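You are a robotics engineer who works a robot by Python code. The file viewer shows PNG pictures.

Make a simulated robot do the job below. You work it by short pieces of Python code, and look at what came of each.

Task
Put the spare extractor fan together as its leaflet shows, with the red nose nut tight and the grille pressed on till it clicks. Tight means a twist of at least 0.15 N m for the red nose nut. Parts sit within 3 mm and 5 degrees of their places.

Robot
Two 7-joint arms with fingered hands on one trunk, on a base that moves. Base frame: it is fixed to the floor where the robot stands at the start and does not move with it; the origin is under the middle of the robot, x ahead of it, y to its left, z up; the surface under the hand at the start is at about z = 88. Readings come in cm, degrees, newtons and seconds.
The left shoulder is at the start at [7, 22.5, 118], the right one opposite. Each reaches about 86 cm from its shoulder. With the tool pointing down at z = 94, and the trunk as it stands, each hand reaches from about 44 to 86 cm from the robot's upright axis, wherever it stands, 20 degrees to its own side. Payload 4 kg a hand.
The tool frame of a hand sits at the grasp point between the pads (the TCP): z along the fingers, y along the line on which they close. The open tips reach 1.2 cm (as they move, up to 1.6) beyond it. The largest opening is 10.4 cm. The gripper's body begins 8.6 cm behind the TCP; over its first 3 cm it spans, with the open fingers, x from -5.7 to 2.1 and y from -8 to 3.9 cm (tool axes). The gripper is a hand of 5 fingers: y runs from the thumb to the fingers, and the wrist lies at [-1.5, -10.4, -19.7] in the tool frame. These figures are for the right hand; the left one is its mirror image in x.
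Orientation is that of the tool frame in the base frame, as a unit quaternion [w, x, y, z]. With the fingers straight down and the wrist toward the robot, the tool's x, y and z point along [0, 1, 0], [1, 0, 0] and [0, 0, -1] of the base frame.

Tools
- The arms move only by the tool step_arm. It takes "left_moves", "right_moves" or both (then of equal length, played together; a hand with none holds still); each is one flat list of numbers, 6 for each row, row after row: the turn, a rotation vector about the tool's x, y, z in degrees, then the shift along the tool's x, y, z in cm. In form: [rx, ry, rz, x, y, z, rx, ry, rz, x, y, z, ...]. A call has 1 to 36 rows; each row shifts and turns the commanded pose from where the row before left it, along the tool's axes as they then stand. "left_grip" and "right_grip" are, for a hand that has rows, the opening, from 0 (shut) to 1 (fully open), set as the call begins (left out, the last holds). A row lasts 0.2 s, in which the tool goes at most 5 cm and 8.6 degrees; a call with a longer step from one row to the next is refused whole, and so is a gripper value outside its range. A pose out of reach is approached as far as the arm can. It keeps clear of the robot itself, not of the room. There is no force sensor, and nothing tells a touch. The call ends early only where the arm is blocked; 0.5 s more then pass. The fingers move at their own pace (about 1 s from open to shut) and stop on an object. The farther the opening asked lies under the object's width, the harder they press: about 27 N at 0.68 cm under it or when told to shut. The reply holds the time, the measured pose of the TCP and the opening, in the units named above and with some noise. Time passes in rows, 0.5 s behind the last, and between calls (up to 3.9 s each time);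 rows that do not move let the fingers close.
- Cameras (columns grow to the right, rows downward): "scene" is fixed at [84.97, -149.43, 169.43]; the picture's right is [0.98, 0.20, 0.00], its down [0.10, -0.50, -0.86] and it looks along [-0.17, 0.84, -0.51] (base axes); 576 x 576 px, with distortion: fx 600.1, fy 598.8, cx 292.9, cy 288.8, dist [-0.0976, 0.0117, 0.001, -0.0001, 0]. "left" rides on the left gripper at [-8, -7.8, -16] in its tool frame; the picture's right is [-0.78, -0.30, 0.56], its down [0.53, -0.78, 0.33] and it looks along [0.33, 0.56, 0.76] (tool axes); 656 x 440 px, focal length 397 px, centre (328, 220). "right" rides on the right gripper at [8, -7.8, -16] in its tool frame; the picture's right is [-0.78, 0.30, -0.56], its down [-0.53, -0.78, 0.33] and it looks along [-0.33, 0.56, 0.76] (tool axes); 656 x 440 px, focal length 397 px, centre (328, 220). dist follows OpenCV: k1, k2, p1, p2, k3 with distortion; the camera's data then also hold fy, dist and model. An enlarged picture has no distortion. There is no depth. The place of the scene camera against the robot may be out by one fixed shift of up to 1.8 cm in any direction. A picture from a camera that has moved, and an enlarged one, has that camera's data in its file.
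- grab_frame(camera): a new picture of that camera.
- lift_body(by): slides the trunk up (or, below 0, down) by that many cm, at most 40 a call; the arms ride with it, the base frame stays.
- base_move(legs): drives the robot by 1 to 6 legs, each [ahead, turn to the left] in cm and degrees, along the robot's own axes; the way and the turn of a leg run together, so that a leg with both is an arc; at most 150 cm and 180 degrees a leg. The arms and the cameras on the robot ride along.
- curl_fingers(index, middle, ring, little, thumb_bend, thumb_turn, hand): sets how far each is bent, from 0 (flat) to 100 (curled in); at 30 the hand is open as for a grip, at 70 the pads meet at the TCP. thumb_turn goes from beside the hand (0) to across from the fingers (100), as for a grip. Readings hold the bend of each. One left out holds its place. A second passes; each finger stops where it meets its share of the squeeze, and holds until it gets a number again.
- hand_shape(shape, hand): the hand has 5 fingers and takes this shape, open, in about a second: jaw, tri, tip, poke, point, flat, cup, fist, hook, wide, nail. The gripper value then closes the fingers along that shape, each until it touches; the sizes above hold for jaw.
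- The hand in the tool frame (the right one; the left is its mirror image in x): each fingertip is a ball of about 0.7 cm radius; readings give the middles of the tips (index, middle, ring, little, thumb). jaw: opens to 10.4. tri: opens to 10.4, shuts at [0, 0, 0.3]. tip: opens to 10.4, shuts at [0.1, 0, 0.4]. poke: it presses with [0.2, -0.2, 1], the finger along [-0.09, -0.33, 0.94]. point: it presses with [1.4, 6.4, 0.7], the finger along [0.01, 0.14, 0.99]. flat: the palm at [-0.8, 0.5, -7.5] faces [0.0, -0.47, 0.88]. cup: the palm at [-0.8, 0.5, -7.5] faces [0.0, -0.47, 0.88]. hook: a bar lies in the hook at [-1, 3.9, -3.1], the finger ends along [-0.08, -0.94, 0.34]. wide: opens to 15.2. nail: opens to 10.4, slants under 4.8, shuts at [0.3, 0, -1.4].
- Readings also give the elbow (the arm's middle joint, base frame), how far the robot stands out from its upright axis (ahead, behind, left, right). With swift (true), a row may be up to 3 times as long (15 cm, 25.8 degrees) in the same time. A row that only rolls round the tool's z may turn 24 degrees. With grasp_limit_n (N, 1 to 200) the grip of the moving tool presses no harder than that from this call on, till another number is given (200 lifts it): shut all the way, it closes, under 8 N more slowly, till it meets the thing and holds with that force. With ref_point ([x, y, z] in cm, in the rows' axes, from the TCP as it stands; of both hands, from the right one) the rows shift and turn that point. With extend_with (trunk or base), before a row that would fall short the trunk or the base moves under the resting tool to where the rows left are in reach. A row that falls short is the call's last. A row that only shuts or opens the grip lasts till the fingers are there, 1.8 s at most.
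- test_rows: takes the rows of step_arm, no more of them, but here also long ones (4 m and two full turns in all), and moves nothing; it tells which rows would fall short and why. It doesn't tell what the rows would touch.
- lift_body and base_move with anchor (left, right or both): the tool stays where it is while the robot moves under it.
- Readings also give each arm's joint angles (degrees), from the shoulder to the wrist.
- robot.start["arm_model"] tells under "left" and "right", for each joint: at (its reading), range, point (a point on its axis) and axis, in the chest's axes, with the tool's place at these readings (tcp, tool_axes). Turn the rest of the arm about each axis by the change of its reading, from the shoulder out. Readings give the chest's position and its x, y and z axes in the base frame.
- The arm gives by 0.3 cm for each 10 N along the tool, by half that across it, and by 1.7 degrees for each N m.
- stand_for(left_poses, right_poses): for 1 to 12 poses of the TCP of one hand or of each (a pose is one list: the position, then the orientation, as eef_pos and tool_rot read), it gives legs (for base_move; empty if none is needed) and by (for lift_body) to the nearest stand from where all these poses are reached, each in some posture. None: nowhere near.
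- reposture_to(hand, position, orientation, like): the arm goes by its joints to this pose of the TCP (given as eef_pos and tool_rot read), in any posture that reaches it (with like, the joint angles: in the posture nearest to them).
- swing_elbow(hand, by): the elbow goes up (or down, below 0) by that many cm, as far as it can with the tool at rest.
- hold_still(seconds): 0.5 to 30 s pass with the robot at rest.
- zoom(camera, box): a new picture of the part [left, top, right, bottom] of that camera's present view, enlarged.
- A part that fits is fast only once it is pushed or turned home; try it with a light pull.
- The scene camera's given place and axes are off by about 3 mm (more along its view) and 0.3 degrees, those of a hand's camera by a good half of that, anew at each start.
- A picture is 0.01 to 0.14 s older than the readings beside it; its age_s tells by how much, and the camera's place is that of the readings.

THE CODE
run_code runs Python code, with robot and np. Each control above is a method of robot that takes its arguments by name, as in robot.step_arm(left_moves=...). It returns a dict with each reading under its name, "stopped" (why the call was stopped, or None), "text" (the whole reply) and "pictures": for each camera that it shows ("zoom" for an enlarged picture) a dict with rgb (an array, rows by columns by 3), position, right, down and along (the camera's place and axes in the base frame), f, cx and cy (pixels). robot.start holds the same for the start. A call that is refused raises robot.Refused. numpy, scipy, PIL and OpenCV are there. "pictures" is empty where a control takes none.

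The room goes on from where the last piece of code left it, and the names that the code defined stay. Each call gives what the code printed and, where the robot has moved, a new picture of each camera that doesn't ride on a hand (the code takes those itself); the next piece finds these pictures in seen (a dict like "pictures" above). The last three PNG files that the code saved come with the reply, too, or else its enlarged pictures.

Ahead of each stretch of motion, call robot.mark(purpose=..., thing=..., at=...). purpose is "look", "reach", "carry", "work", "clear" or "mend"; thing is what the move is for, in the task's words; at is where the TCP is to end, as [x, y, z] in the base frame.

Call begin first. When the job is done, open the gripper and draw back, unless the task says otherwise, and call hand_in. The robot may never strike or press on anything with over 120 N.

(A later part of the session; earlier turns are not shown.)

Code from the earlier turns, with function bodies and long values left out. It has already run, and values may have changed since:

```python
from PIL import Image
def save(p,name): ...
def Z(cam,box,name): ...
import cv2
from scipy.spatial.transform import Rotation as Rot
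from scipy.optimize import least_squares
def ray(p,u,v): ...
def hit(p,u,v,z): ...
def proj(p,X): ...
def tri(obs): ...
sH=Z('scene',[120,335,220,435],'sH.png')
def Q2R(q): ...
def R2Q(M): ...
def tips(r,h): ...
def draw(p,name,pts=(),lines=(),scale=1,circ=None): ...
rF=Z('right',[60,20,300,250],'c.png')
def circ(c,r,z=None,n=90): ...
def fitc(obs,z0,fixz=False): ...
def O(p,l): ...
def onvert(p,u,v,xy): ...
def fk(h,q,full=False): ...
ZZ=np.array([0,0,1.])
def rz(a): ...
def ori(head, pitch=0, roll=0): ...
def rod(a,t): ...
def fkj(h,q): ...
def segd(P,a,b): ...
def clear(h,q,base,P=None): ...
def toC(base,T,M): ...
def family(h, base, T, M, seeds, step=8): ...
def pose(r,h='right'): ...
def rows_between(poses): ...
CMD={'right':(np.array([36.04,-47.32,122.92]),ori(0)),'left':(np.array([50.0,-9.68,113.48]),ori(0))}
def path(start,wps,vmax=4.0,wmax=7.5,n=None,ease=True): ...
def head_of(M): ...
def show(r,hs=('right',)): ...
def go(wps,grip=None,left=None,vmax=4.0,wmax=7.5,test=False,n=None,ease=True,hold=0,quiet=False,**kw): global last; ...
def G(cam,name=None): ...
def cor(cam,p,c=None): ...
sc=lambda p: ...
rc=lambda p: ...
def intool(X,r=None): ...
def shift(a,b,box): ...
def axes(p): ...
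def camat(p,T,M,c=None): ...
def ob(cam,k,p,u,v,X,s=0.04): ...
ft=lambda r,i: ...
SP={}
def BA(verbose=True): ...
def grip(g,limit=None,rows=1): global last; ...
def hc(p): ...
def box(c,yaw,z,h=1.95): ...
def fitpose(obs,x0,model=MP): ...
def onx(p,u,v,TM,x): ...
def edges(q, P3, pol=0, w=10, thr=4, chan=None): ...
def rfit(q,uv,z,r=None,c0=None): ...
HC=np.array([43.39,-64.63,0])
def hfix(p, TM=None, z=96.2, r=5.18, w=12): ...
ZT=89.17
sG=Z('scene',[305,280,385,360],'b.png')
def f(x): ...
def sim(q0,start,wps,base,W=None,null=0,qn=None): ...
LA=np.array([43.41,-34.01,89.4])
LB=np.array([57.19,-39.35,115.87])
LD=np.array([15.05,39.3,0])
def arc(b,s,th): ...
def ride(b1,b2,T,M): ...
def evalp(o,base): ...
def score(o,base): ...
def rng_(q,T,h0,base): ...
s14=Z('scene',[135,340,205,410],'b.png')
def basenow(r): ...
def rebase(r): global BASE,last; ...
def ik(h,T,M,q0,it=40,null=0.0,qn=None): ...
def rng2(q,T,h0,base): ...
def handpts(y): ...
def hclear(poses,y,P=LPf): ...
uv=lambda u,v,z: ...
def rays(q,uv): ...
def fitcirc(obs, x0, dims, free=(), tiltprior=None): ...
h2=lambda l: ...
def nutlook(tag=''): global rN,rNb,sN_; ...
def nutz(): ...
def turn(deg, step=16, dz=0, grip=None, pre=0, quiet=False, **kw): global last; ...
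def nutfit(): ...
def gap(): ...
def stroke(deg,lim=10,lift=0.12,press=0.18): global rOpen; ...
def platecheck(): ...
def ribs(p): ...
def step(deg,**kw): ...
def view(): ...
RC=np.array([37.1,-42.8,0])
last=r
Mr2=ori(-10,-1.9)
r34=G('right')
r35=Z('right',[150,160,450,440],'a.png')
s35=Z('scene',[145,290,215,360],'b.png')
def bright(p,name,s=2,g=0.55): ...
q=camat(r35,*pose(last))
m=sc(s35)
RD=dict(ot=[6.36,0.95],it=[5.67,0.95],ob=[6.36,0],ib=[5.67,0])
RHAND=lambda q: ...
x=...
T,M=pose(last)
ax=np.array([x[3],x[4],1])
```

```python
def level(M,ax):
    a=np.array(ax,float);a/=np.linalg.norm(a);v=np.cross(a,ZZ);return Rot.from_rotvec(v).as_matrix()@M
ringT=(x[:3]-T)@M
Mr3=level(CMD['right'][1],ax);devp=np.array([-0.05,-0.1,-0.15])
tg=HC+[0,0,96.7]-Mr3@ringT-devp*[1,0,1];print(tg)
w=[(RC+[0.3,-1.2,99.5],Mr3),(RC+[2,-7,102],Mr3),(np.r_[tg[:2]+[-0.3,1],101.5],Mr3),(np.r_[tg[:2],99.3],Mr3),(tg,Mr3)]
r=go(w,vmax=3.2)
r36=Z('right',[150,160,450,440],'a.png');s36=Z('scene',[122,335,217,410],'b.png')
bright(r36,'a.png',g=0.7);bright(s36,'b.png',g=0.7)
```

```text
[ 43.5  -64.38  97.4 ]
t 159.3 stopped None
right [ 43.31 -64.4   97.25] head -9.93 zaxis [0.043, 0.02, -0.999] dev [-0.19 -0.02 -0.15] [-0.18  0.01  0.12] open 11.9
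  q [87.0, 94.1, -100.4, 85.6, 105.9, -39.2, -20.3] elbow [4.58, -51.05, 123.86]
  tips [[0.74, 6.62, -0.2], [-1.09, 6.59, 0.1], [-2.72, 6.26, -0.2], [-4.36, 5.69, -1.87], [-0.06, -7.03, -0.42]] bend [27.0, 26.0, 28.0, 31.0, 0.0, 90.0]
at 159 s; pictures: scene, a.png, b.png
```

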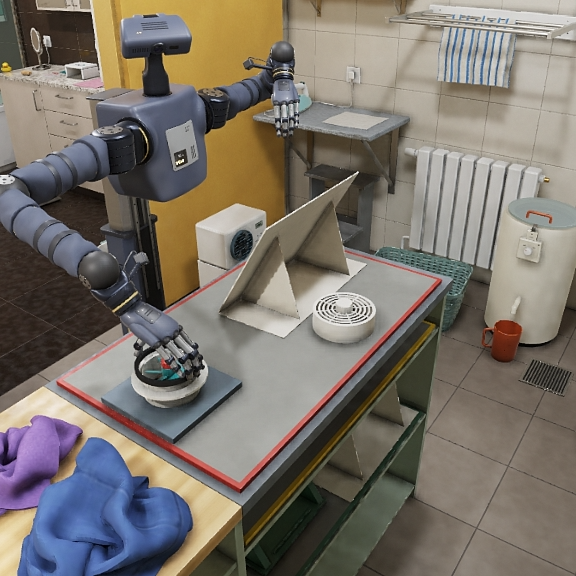

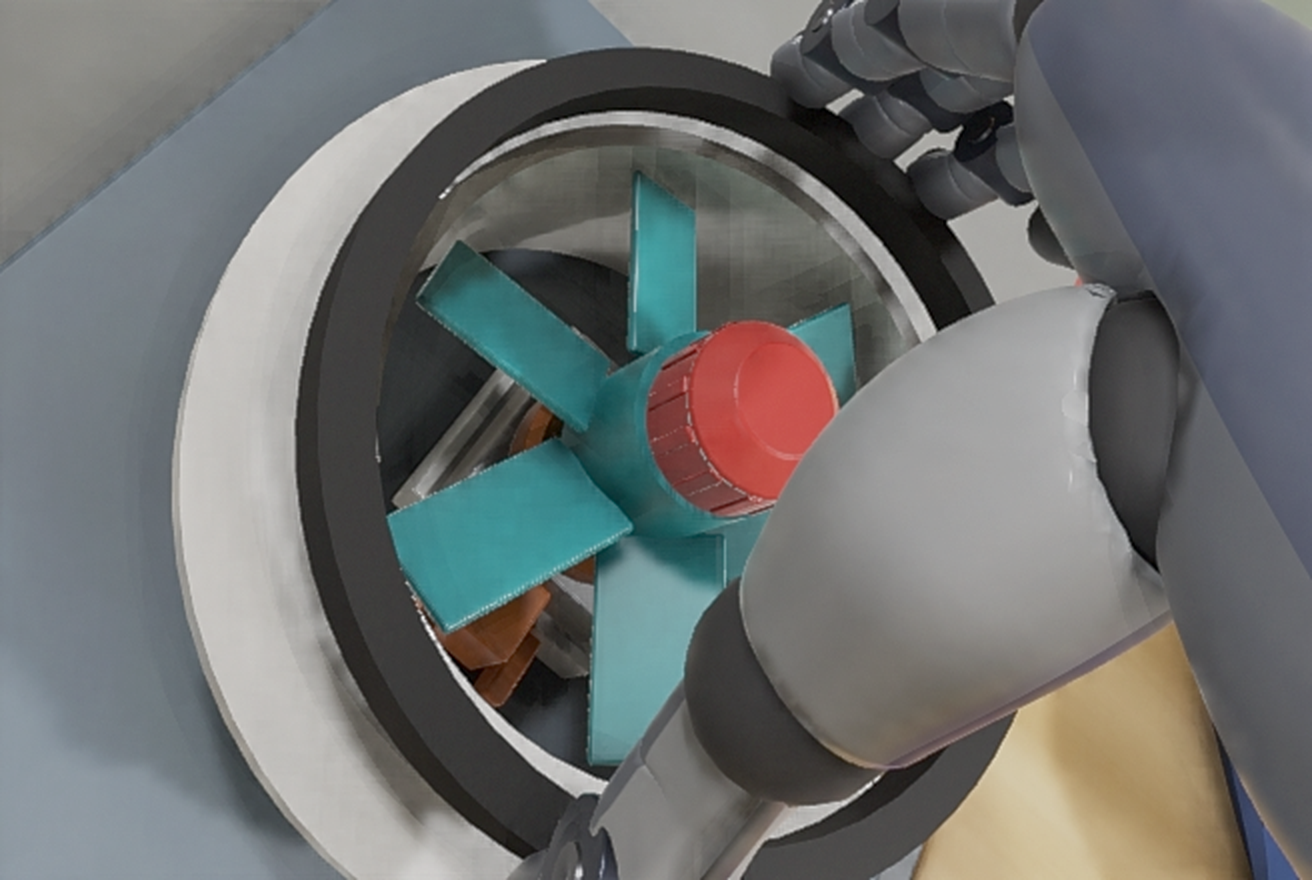

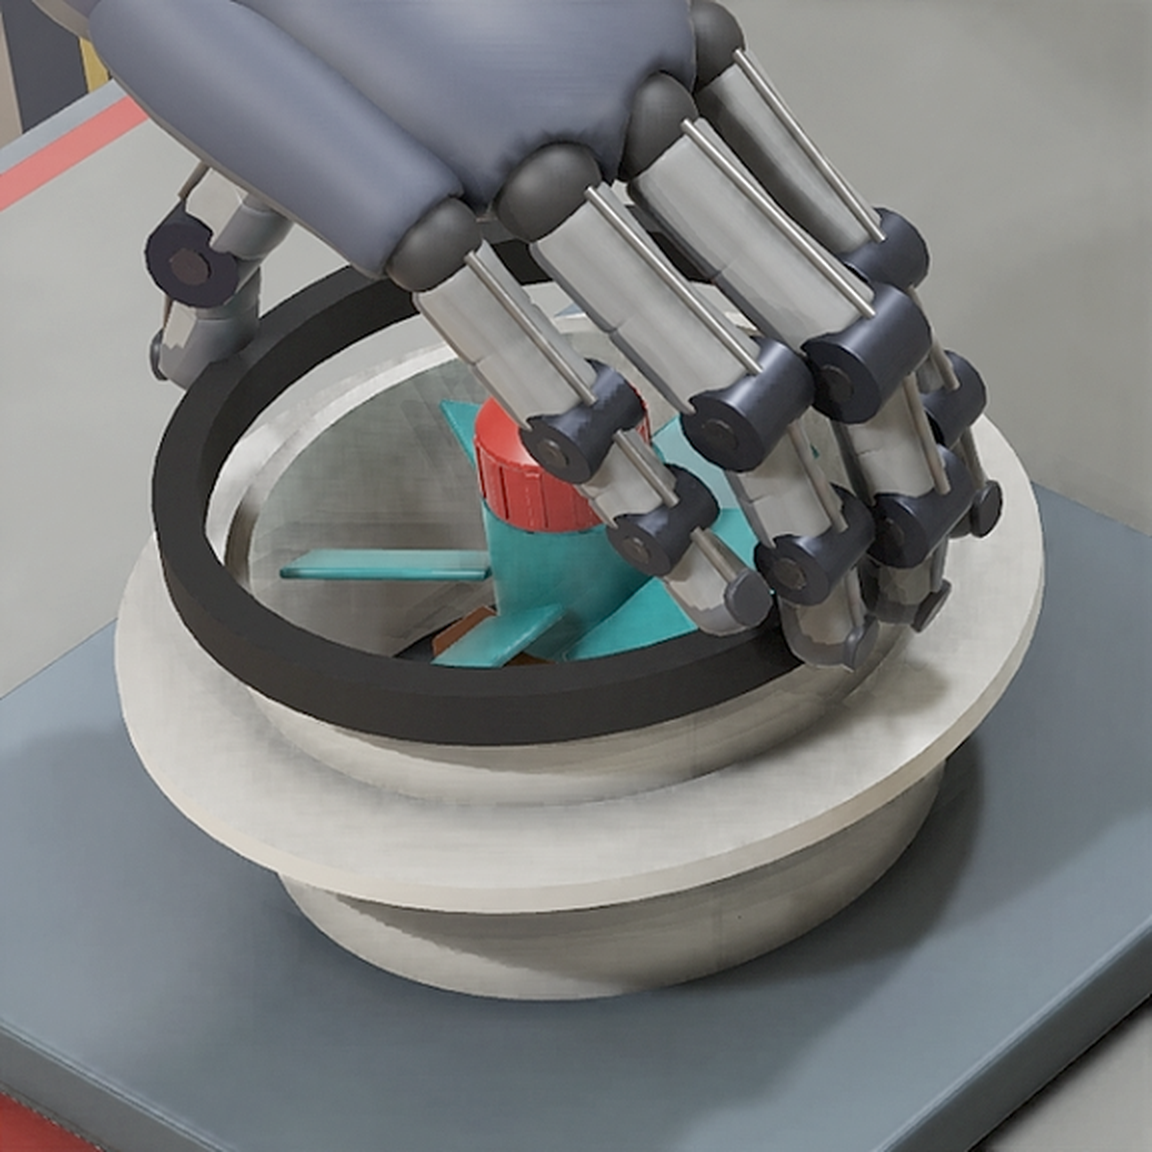

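```python
def circ3(x,r,h,n=160):
    a=np.array([x[3],x[4],1.]);a/=np.linalg.norm(a);e1=np.cross([0,1,0],a);e1/=np.linalg.norm(e1);e2=np.cross(a,e1)
    t=np.linspace(0,2*np.pi,n)[:,None];return x[:3]+a*h+r*(np.cos(t)*e1+np.sin(t)*e2)
def resid(q,uv,x,r,h):
    o,d=rays(q,uv);a=np.array([x[3],x[4],1.]);a/=np.linalg.norm(a);c=x[:3]+a*h
    t=((c-o)@a)/(d@a);return np.linalg.norm(o+d*t[:,None]-c,axis=1)-r
# housing model from a clear scene picture
m0=sc(s14);sH4=sc(Z('scene',[120,335,220,435],'c.png'))
mm=sc(sH)
ef=edges(mm,circ(HC,7.5,94.92,200),-1,5);ef=ef[ef[:,1]<260]
ei=edges(mm,circ(HC,5.18,96.2,200),1,5)
HX=np.r_[rfit(mm,ei,96.2,c0=HC)[0][:2],96.2,0,0];print(HX)
s=least_squares(lambda y:resid(mm,ef,HX,y[0],y[1]),[7.5,-1.28],loss='cauchy',f_scale=0.02);FL=s.x;print('flange',FL)
def ringfit(rp,sp,x0,hp,TM,win=5,show_=True):
    m=sc(sp);T,M=TM;y=np.r_[x0,0,0,0]
    for it in range(2):
        q=camat(rp,T+y[5:8],M);x=y[:5];E=[]
        for cam,isq in ((q,1),(m,0)):
            for key,pol in (('ot',1),('it',-1),('ob',1),('ib',-1)):
                e=edges(cam,circ3(x,*RD[key]),pol,win if it==0 else 3,thr=10)
                # keep silhouette parts only: top circles on the far side for the outer wall, and so on
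                P=np.array([hit(cam,u,v,x[2]+RD[key][1]) for u,v in e]) if len(e) else np.zeros((0,3))
                if len(e):
                    n=(P-x[:3])[:,:2];n/=np.linalg.norm(n,axis=1)[:,None];vd=(cam['position']-P)[:,:2];s_=np.sum(n*vd,1)/np.linalg.norm(vd,axis=1)
                    keep={'ot':s_<-0.15,'ob':s_>0.15,'it':s_>0.15,'ib':s_<-0.15}[key]
                    if keep.any(): E.append((isq,key,e[keep]))
        def f(y):
            q=camat(rp,T+y[5:8],M);r=[resid(q if isq else m,e,y[:5],*RD[k]) for isq,k,e in E]
            r+=[3*resid(q,uv,HX,rr,hh) for uv,rr,hh in hp];return np.concatenate(r)
        s=least_squares(f,y,loss='cauchy',f_scale=0.03);y=s.x
    print('ring',y[:3],'tilt',np.round(y[3:5],3).tolist(),'offset from spigot',y[:2]-HX[:2],'hand corr',y[5:],'inl',np.mean(np.abs(s.fun)<0.05).round(2),len(s.fun))
    if show_:
        draw(camat(rp,T+y[5:8],M),'a.png',[],[circ3(y,*RD['ot']),circ3(y,*RD['it']),circ3(y,*RD['ob']),circ3(HX,5.18,0),circ3(HX,*FL)],scale=2)
        draw(m,'b.png',[],[circ3(y,*RD['ot']),circ3(y,*RD['it']),circ3(y,*RD['ob']),circ3(HX,5.18,0),circ3(HX,*FL)],scale=2)
    return y
RD=dict(ot=[6.36,0.95],it=[5.67,0.95],ob=[6.36,0],ib=[5.67,0])
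q=camat(r36,*pose(last))
efl=edges(q,circ3(HX,*FL),-1,8,thr=8);efl=efl[(efl[:,0]<270)&(efl[:,1]<130)]
hp=[(efl,FL[0],FL[1]),(h2([(560,137),(640,128),(720,146),(800,195),(880,290),(910,340),(450,657),(520,731),(590,775)]),5.18,0)]
y=ringfit(r36,s36,np.r_[pose(last)[0]+pose(last)[1]@ringT,0,0],hp,pose(last),win=8)
```

```text
[ 43.37 -64.6   96.2    0.     0.  ]
flange [ 7.53 -1.35]
ring [ 43.19 -64.51  96.78] tilt [0.003, -0.01] offset from spigot [-0.18  0.09] hand corr [ 0.08  0.07 -0.11] inl 0.79 355
at 159 s; pictures: c.png, a.png, b.png
```

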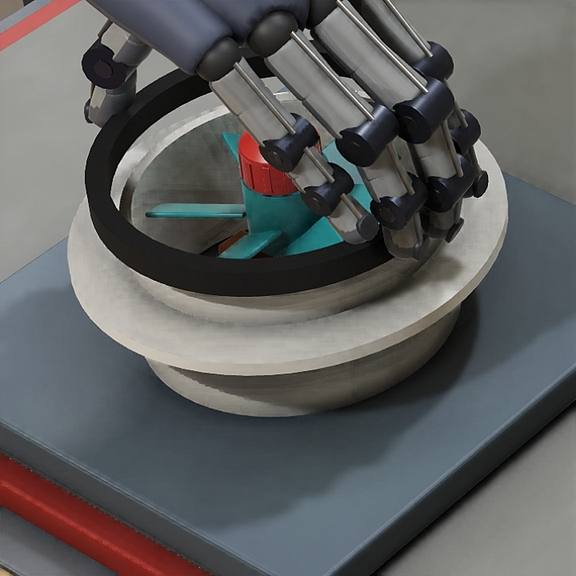

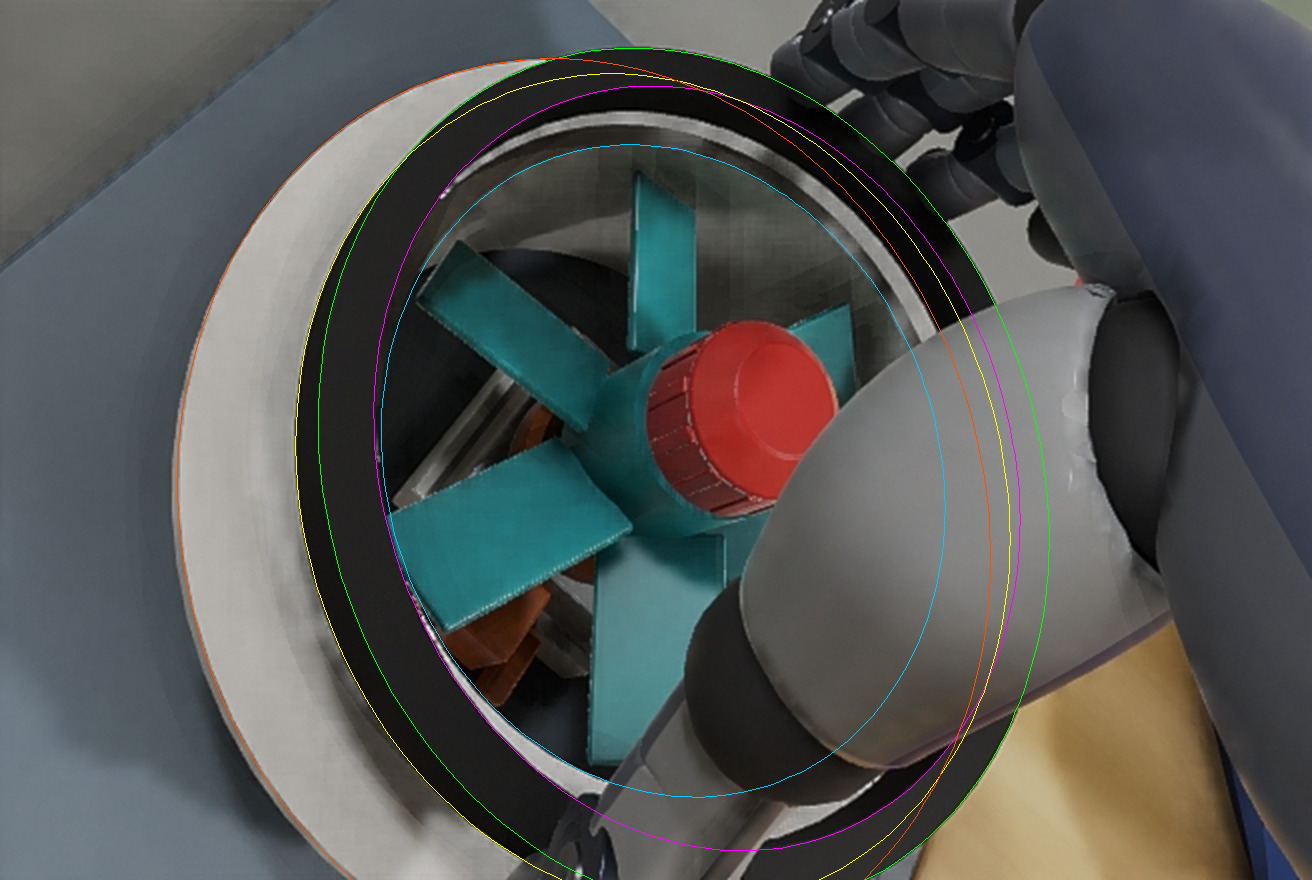

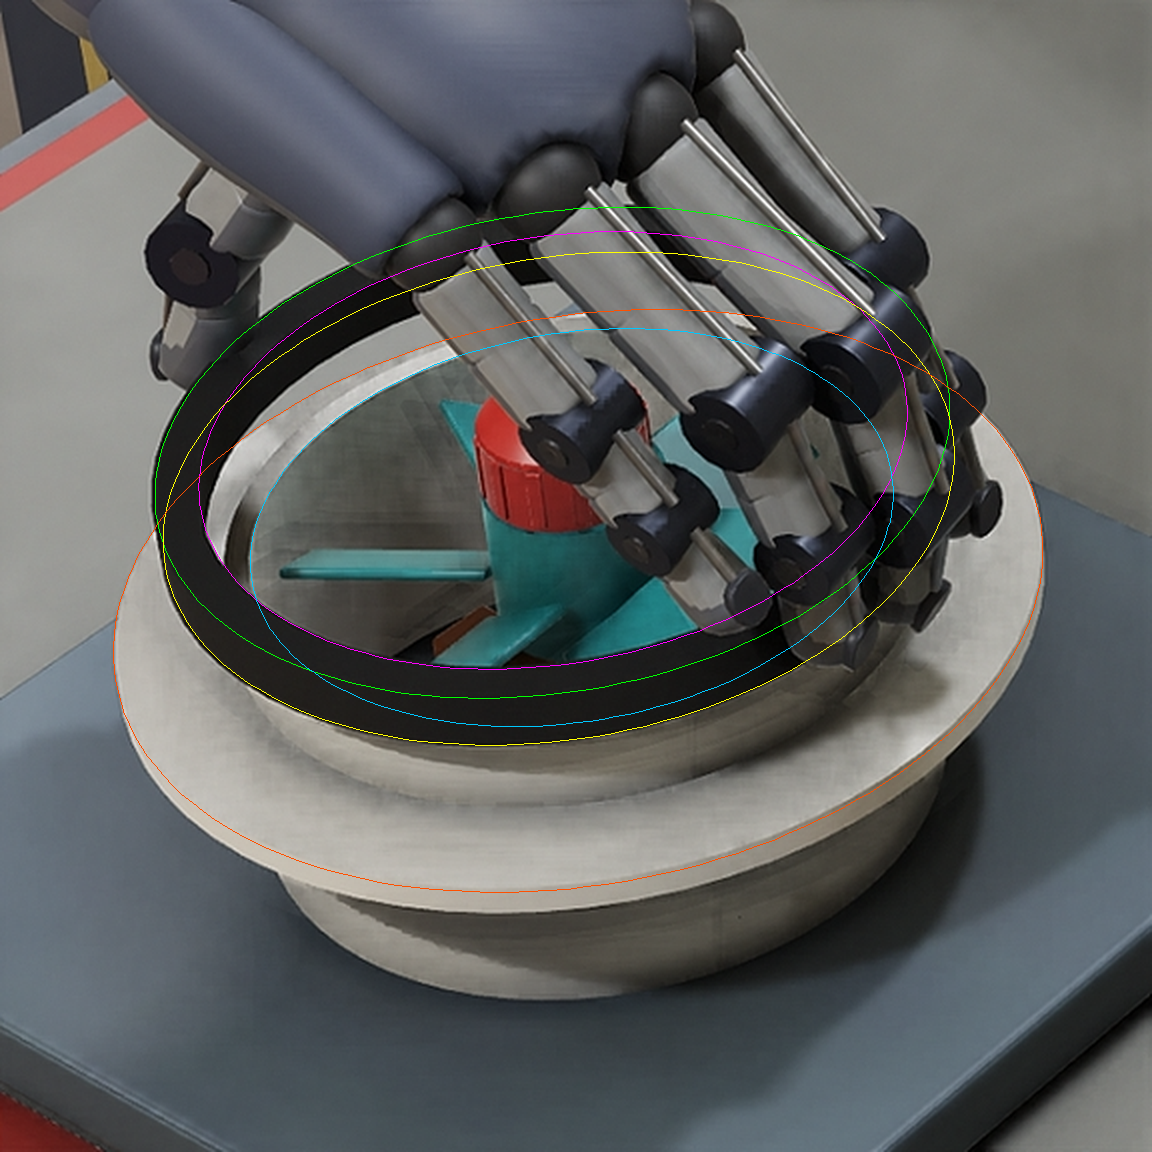

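```python
ringT=(y[:3]-(pose(last)[0]+y[5:]))@pose(last)[1]
Mr4=level(CMD['right'][1],[y[3],y[4],1])
T1=CMD['right'][0]+[0.19,-0.09,-0.4]
r=go([(T1,Mr4)],n=2,ease=False)
r37=Z('right',[150,160,450,440],'a.png');s37=Z('scene',[122,335,217,410],'b.png')
q=camat(r37,pose(last)[0]+y[5:],pose(last)[1])
efl=edges(q,circ3(HX,*FL),-1,8,thr=8);efl=efl[(efl[:,0]<270)&(efl[:,1]<130)]
efb=edges(q,circ3(HX,FL[0],FL[1]-0.45),-1,8,thr=8);efb=efb[(efb[:,0]<170)&(efb[:,1]>230)]
hp=[(efl,FL[0],FL[1]),(efb,FL[0],FL[1]-0.45)]
y2=ringfit(r37,s37,np.r_[y[:3]+[0.19,-0.09,-0.4],0,0],hp,(pose(last)[0]+y[5:],pose(last)[1]),win=6)
```

```text
t 160.1 stopped None
right [ 43.48 -64.63  97.06] head -9.84 zaxis [0.044, 0.016, -0.999] dev [-0.21 -0.16  0.06] [0.14 0.12 0.2 ] open 11.9
  q [86.6, 93.7, -100.8, 85.3, 105.7, -38.2, -20.4] elbow [5.19, -51.29, 123.64]
  tips [[0.74, 6.62, -0.2], [-1.09, 6.59, 0.1], [-2.72, 6.26, -0.2], [-4.36, 5.69, -1.87], [-0.06, -7.03, -0.42]] bend [27.0, 26.0, 28.0, 31.0, 0.0, 90.0]
ring [ 43.38 -64.6   96.44] tilt [0.001, -0.0] offset from spigot [ 0.01 -0.  ] hand corr [ 0.01  0.14 -0.12] inl 0.84 361
at 160 s; pictures: scene, a.png, b.png
```

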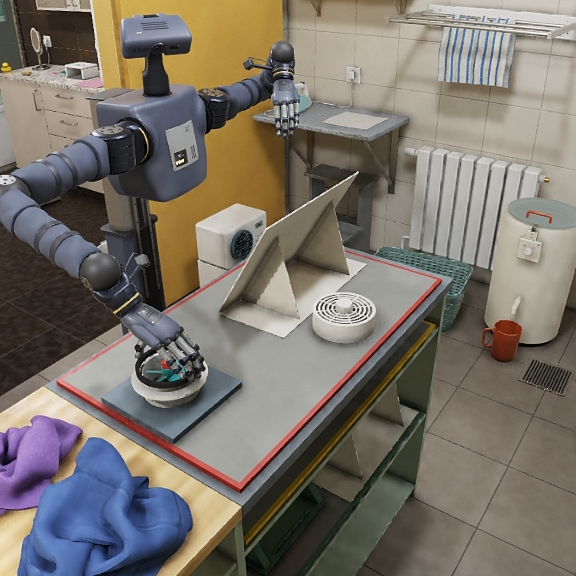

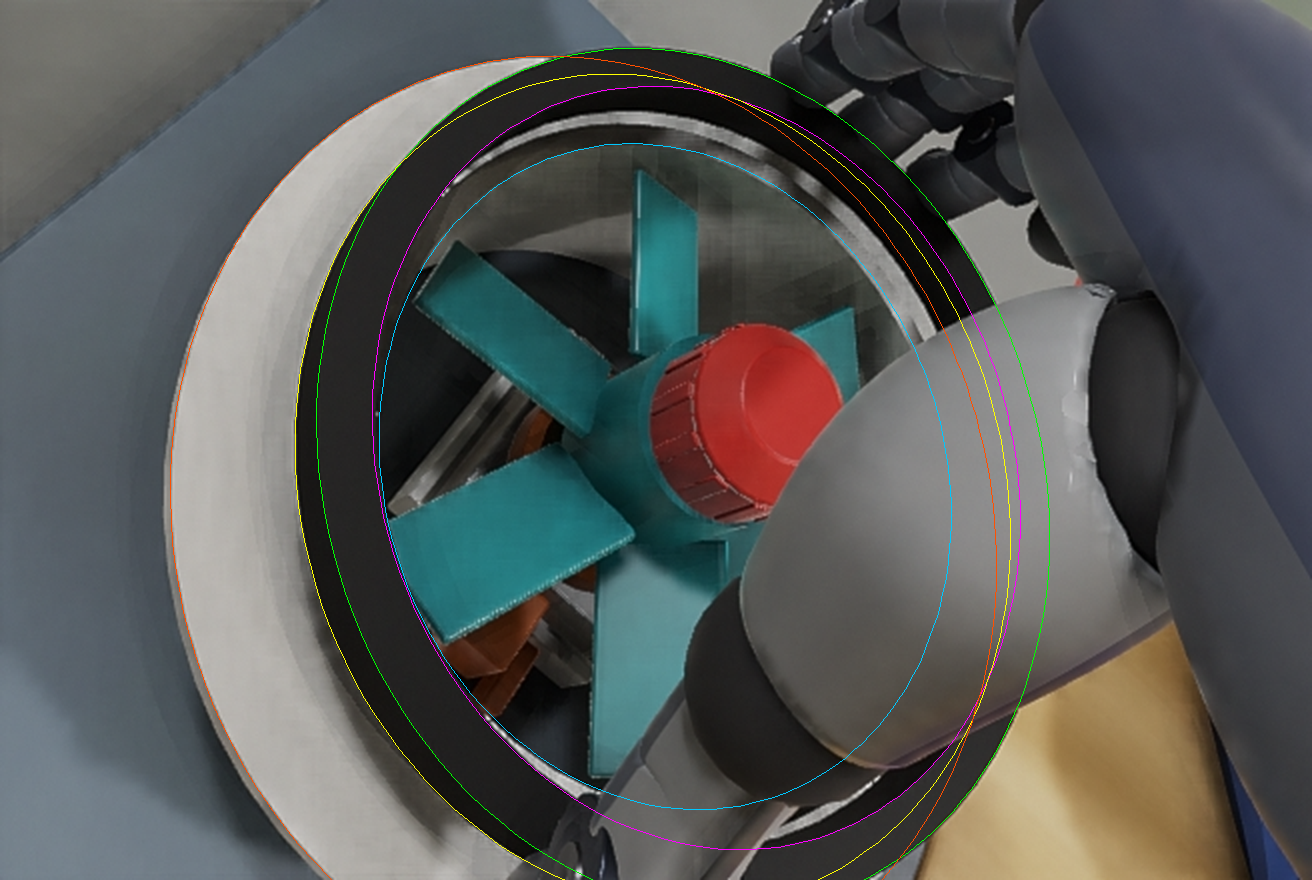

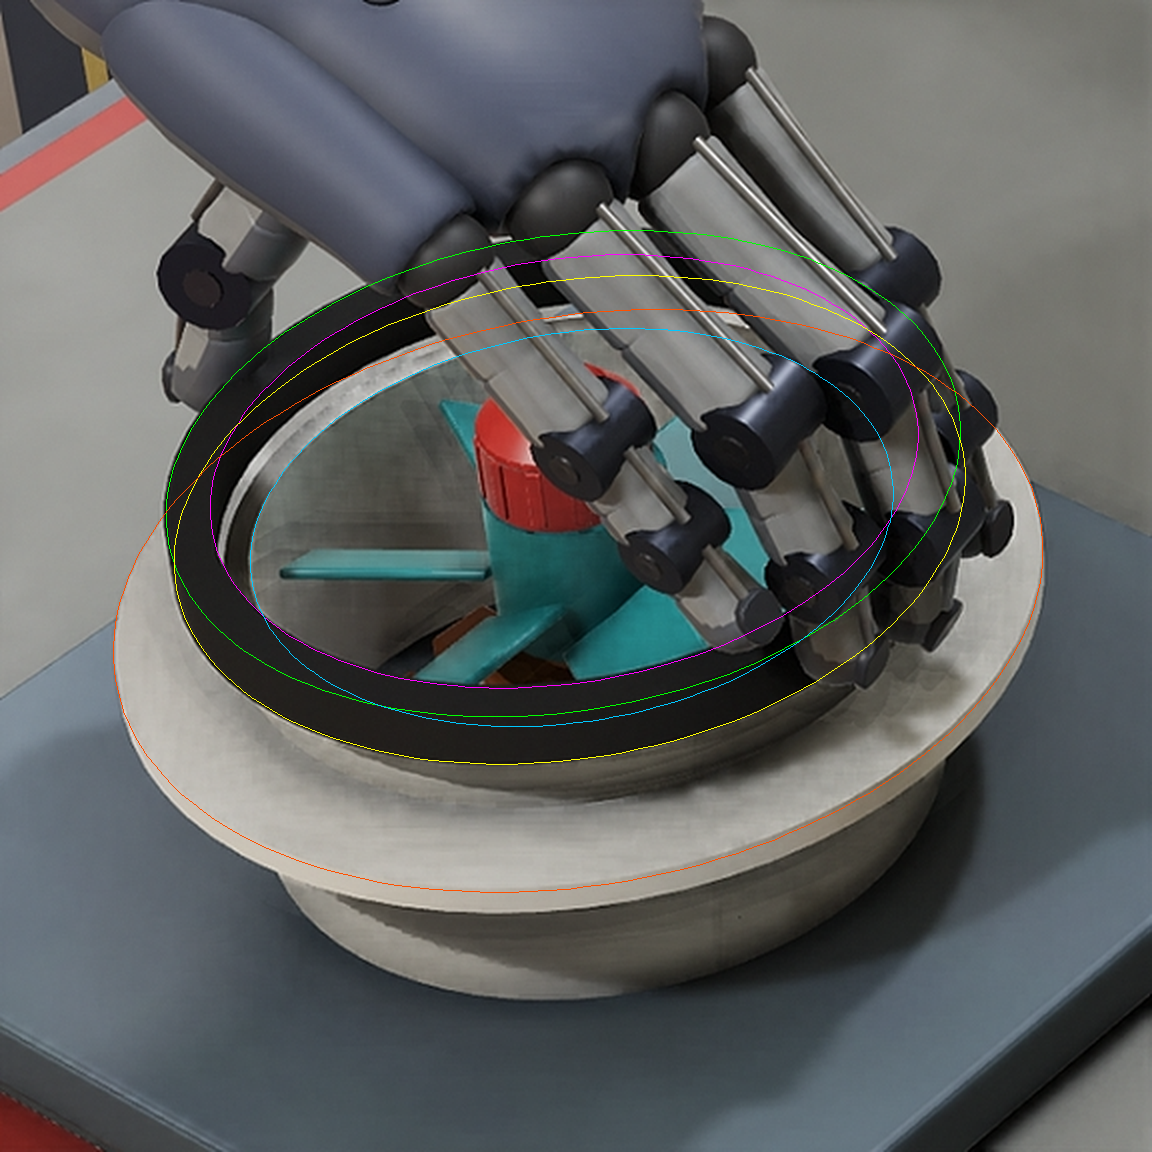

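```python
def ringlook(yp,dz):
    global r37,s37
    r37=Z('right',[150,160,450,440],'a.png');s37=Z('scene',[122,335,217,410],'b.png')
    q=camat(r37,pose(last)[0]+[0.08,0.1,-0.15],pose(last)[1])
    efl=edges(q,circ3(HX,*FL),-1,9,thr=8);efl=efl[(efl[:,0]<250)&(efl[:,1]<130)]
    efb=edges(q,circ3(HX,FL[0],FL[1]-0.45),-1,9,thr=8);efb=efb[(efb[:,0]<170)&(efb[:,1]>230)]
    return ringfit(r37,s37,np.r_[yp[:3]+[0,0,dz],0,0],[(efl,FL[0],FL[1]),(efb,FL[0],FL[1]-0.45)],(pose(last)[0]+[0.08,0.1,-0.15],pose(last)[1]),win=7)
r=go([(T1+[0,0,-0.75],Mr4)],n=3,ease=False)
y3=ringlook(y2,-0.75)
```

```text
t 161.0 stopped None
right [ 43.5  -64.56  96.23] head -9.84 zaxis [0.044, 0.016, -0.999] dev [-0.19 -0.09 -0.02] [0.14 0.12 0.2 ] open 11.9
  q [85.9, 93.3, -101.5, 84.9, 106.5, -36.9, -21.0] elbow [5.12, -51.25, 123.74]
  tips [[0.74, 6.62, -0.2], [-1.09, 6.59, 0.1], [-2.72, 6.26, -0.2], [-4.36, 5.69, -1.87], [-0.06, -7.03, -0.42]] bend [27.0, 26.0, 28.0, 31.0, 0.0, 90.0]
ring [ 43.38 -64.65  95.7 ] tilt [-0.004, -0.015] offset from spigot [ 0.01 -0.05] hand corr [-0.01 -0.03 -0.04] inl 0.75 313
at 161 s; pictures: scene, a.png, b.png
```

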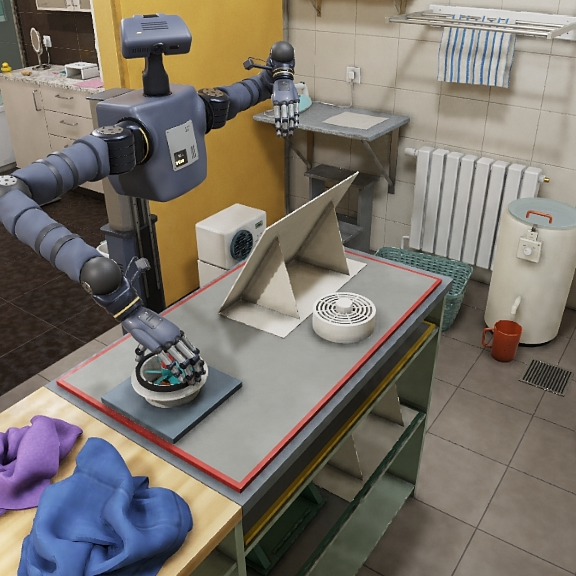

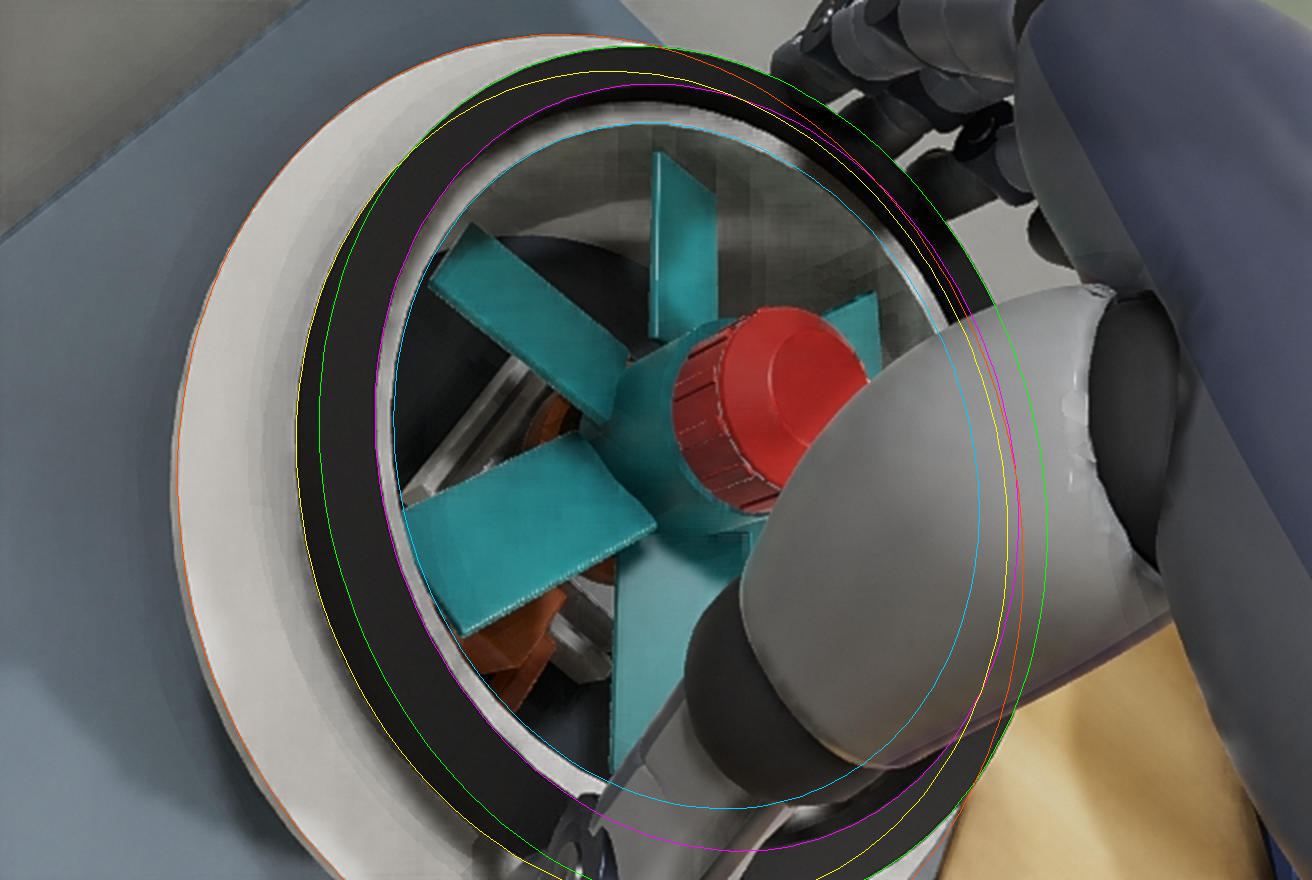

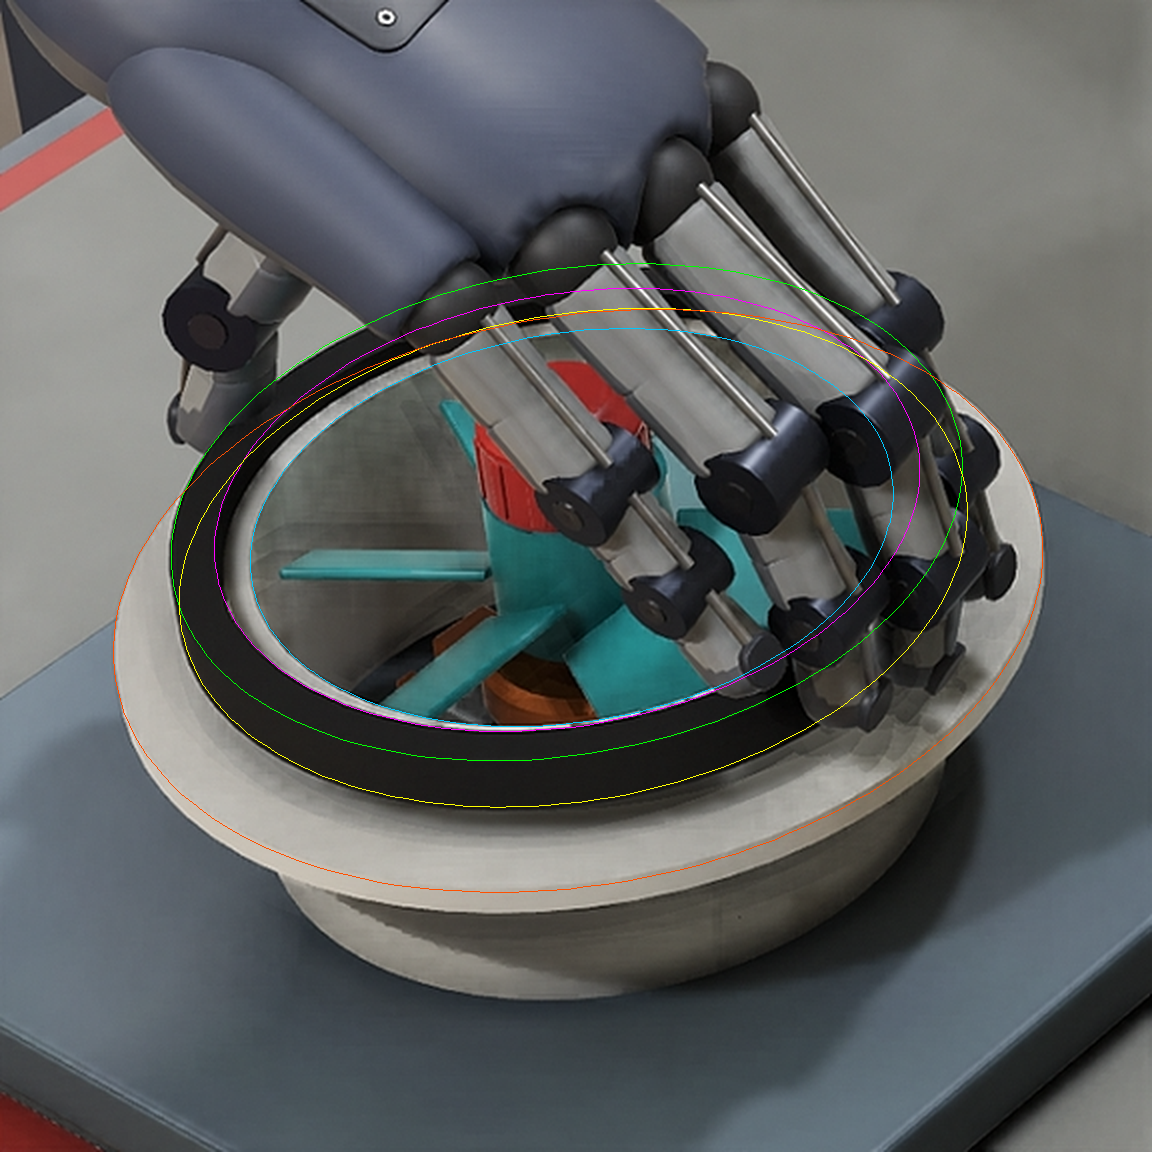

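```python
r=go([(T1+[0,0,-1.85],Mr4)],n=3,ease=False)
y4=ringlook(y3,-0.85)
```

```text
t 162.1 stopped None
right [ 43.6  -64.51  95.36] head -9.84 zaxis [0.052, 0.01, -0.999] dev [-0.09 -0.04  0.21] [-0.22 -0.34  0.19] open 11.91
  q [85.0, 92.9, -102.2, 84.5, 107.5, -35.0, -22.0] elbow [5.41, -51.42, 123.66]
  tips [[0.74, 6.62, -0.2], [-1.09, 6.59, 0.1], [-2.72, 6.26, -0.2], [-4.36, 5.69, -1.87], [-0.02, -7.21, -0.5]] bend [27.0, 26.0, 28.0, 31.0, 0.0, 90.0]
ring [ 43.45 -64.68  94.95] tilt [-0.001, -0.008] offset from spigot [ 0.09 -0.08] hand corr [-0.07 -0.05  0.08] inl 0.71 275
at 162 s; pictures: scene, a.png, b.png
```

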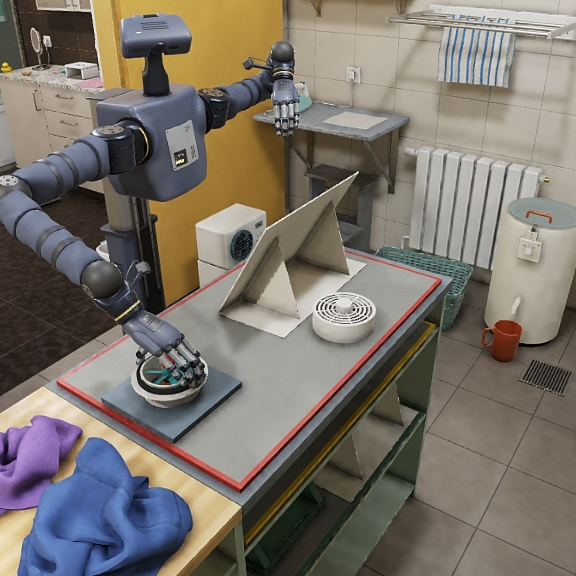

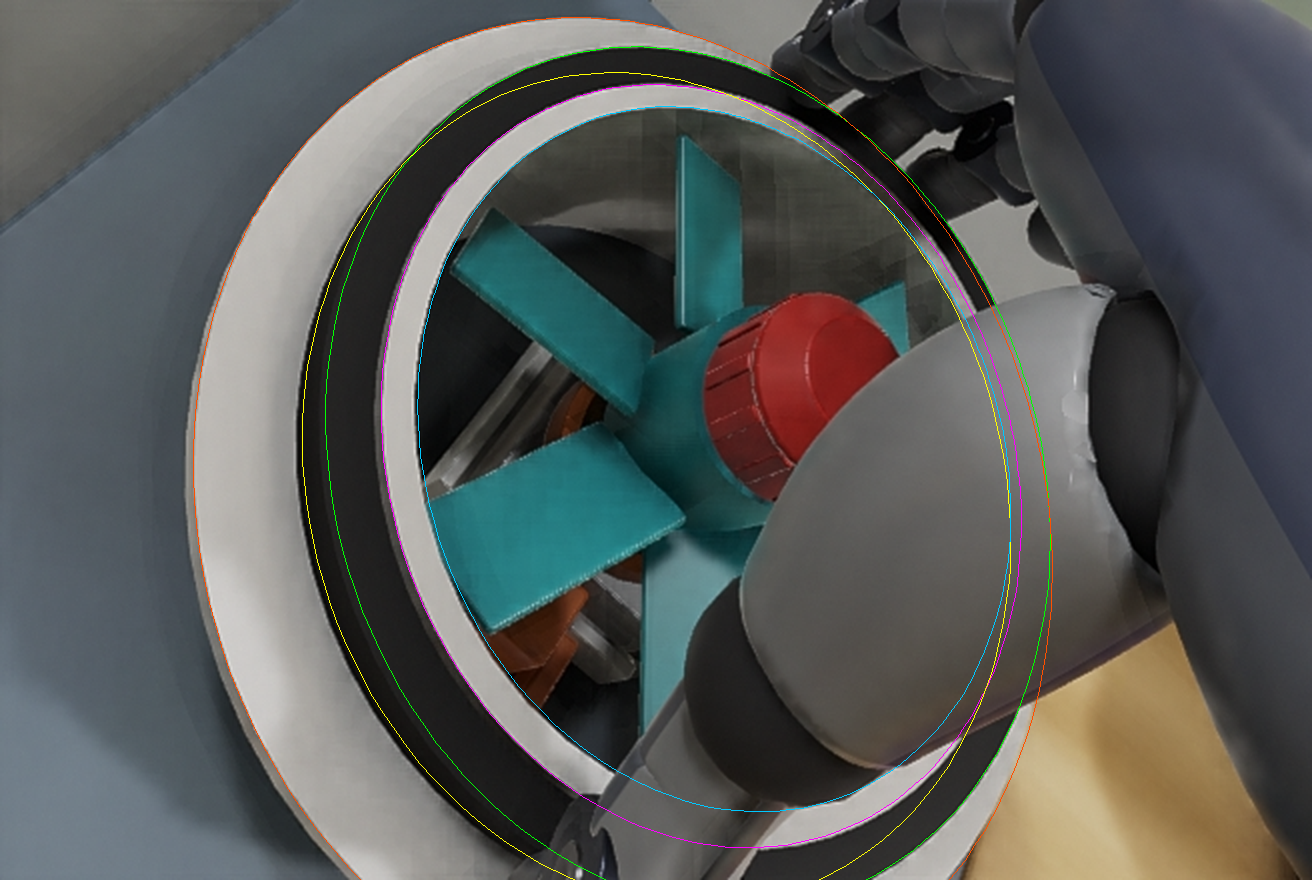

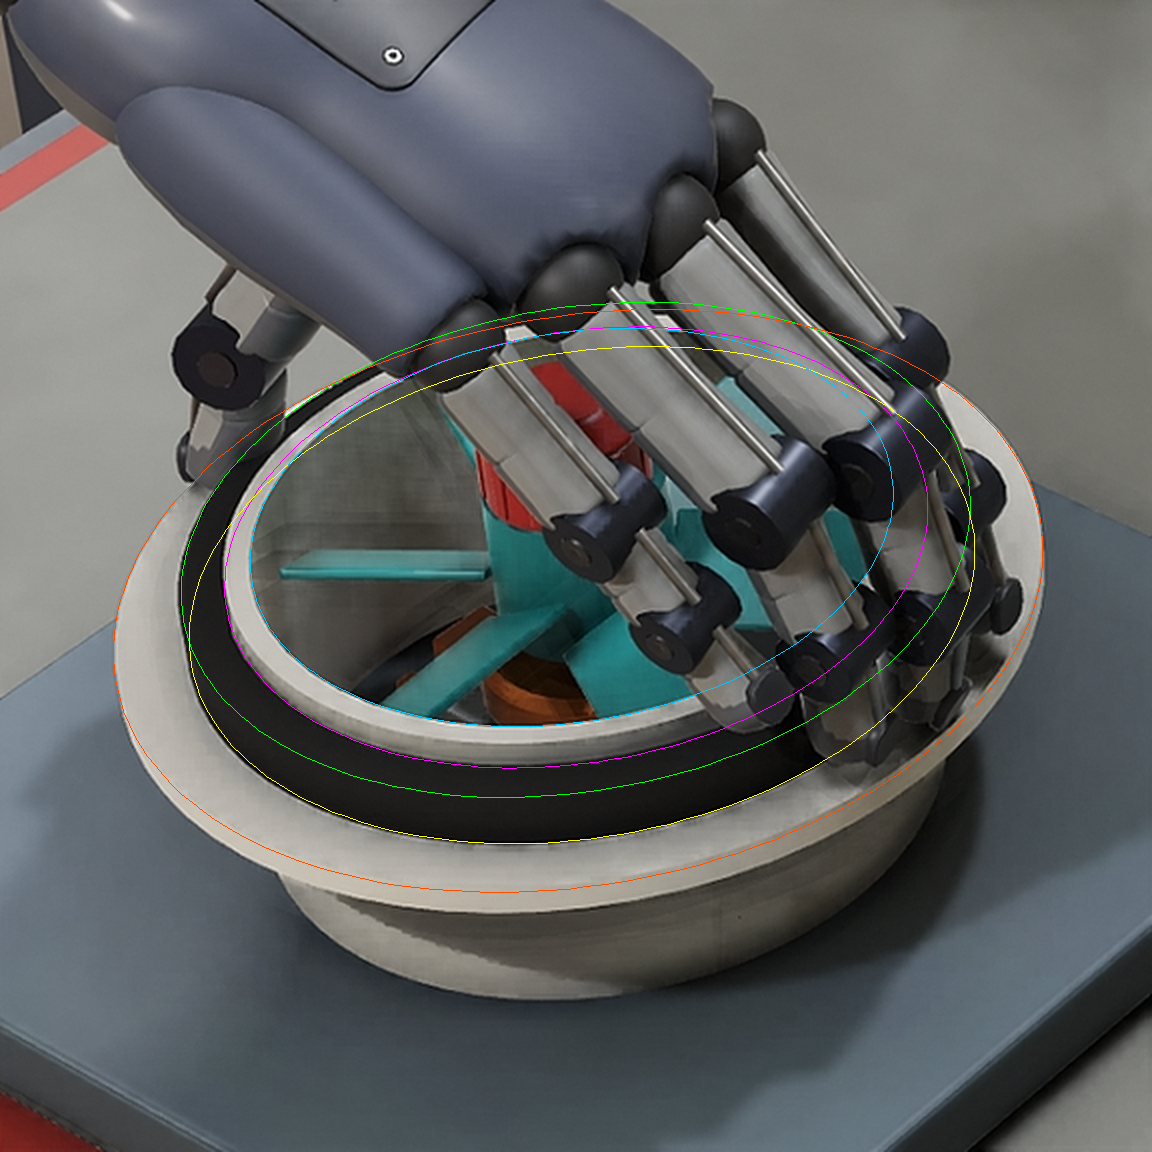

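```python
def rect(q,O_,ex,ey,w,h,s):
    g=np.array([[O_+ex*i/s+ey*j/s for i in range(int(w*s))] for j in range(int(h*s))]).reshape(-1,3)
    uvv=proj(q,g).astype(np.float32).reshape(int(h*s),int(w*s),2)
    return cv2.remap(np.asarray(q['rgb']).astype(np.uint8),uvv[...,0],uvv[...,1],cv2.INTER_CUBIC)
ex=-LD/np.linalg.norm(LD);ey=(LA-LB)/np.linalg.norm(LA-LB)
im=rect(camat(rF,*SP[0]),LA-ex*13-ey*14,ex,ey,13,14,50);Image.fromarray(im).save('a.png')
m=sc(sG)
GD=dict(top=[7.3,4.6],bot=[7.3,0],kt=[1.8,6.4],kb=[1.9,4.6])
obs=[(m,'top',[(55,205),(280,88),(508,210),(285,331),(140,309),(420,312),(130,118),(430,116)]),(m,'bot',[(54,335),(100,402),(200,446),(290,454),(400,434),(470,385),(496,335)]),(m,'kt',[(220,163),(283,130),(343,166),(282,198)]),(m,'kb',[(280,247),(240,236),(322,237)])]
RR=[(k,)+rays(q_,uv_) for q_,k,uv_ in obs]
def f(x):
    D=dict(top=(x[2],x[3]),bot=(x[2],0),kt=(x[4],x[5]),kb=(x[4],x[3]));r=[]
    for k,o,d in RR:
        t=(ZT+D[k][1]-o[2])/d[:,2];r.append(np.linalg.norm((o+d*t[:,None])[:,:2]-x[:2],axis=1)-D[k][0])
    return np.concatenate(r)
s=least_squares(f,[73.6,-32.6,7.3,4.6,1.9,6.4],loss='soft_l1',f_scale=0.05);print(s.x,np.abs(s.fun).mean());GX=s.x
print([round(float(np.degrees(np.arctan2(*(hit(m,u,v,ZT+GX[3])[:2]-GX[:2])[::-1])))%45,1) for u,v in [(233,103),(381,120),(476,185),(458,267),(332,315),(176,296),(84,226),(109,146)]])
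a=Z('left',[0,0,656,440],'b.png')
```

```text
[ 73.71 -32.56   7.31   4.54   2.08   6.25] 0.13169025553501298
[21.0, 21.5, 23.5, 24.1, 22.7, 21.3, 21.3, 21.4]
at 162 s; pictures: a.png, b.png
```

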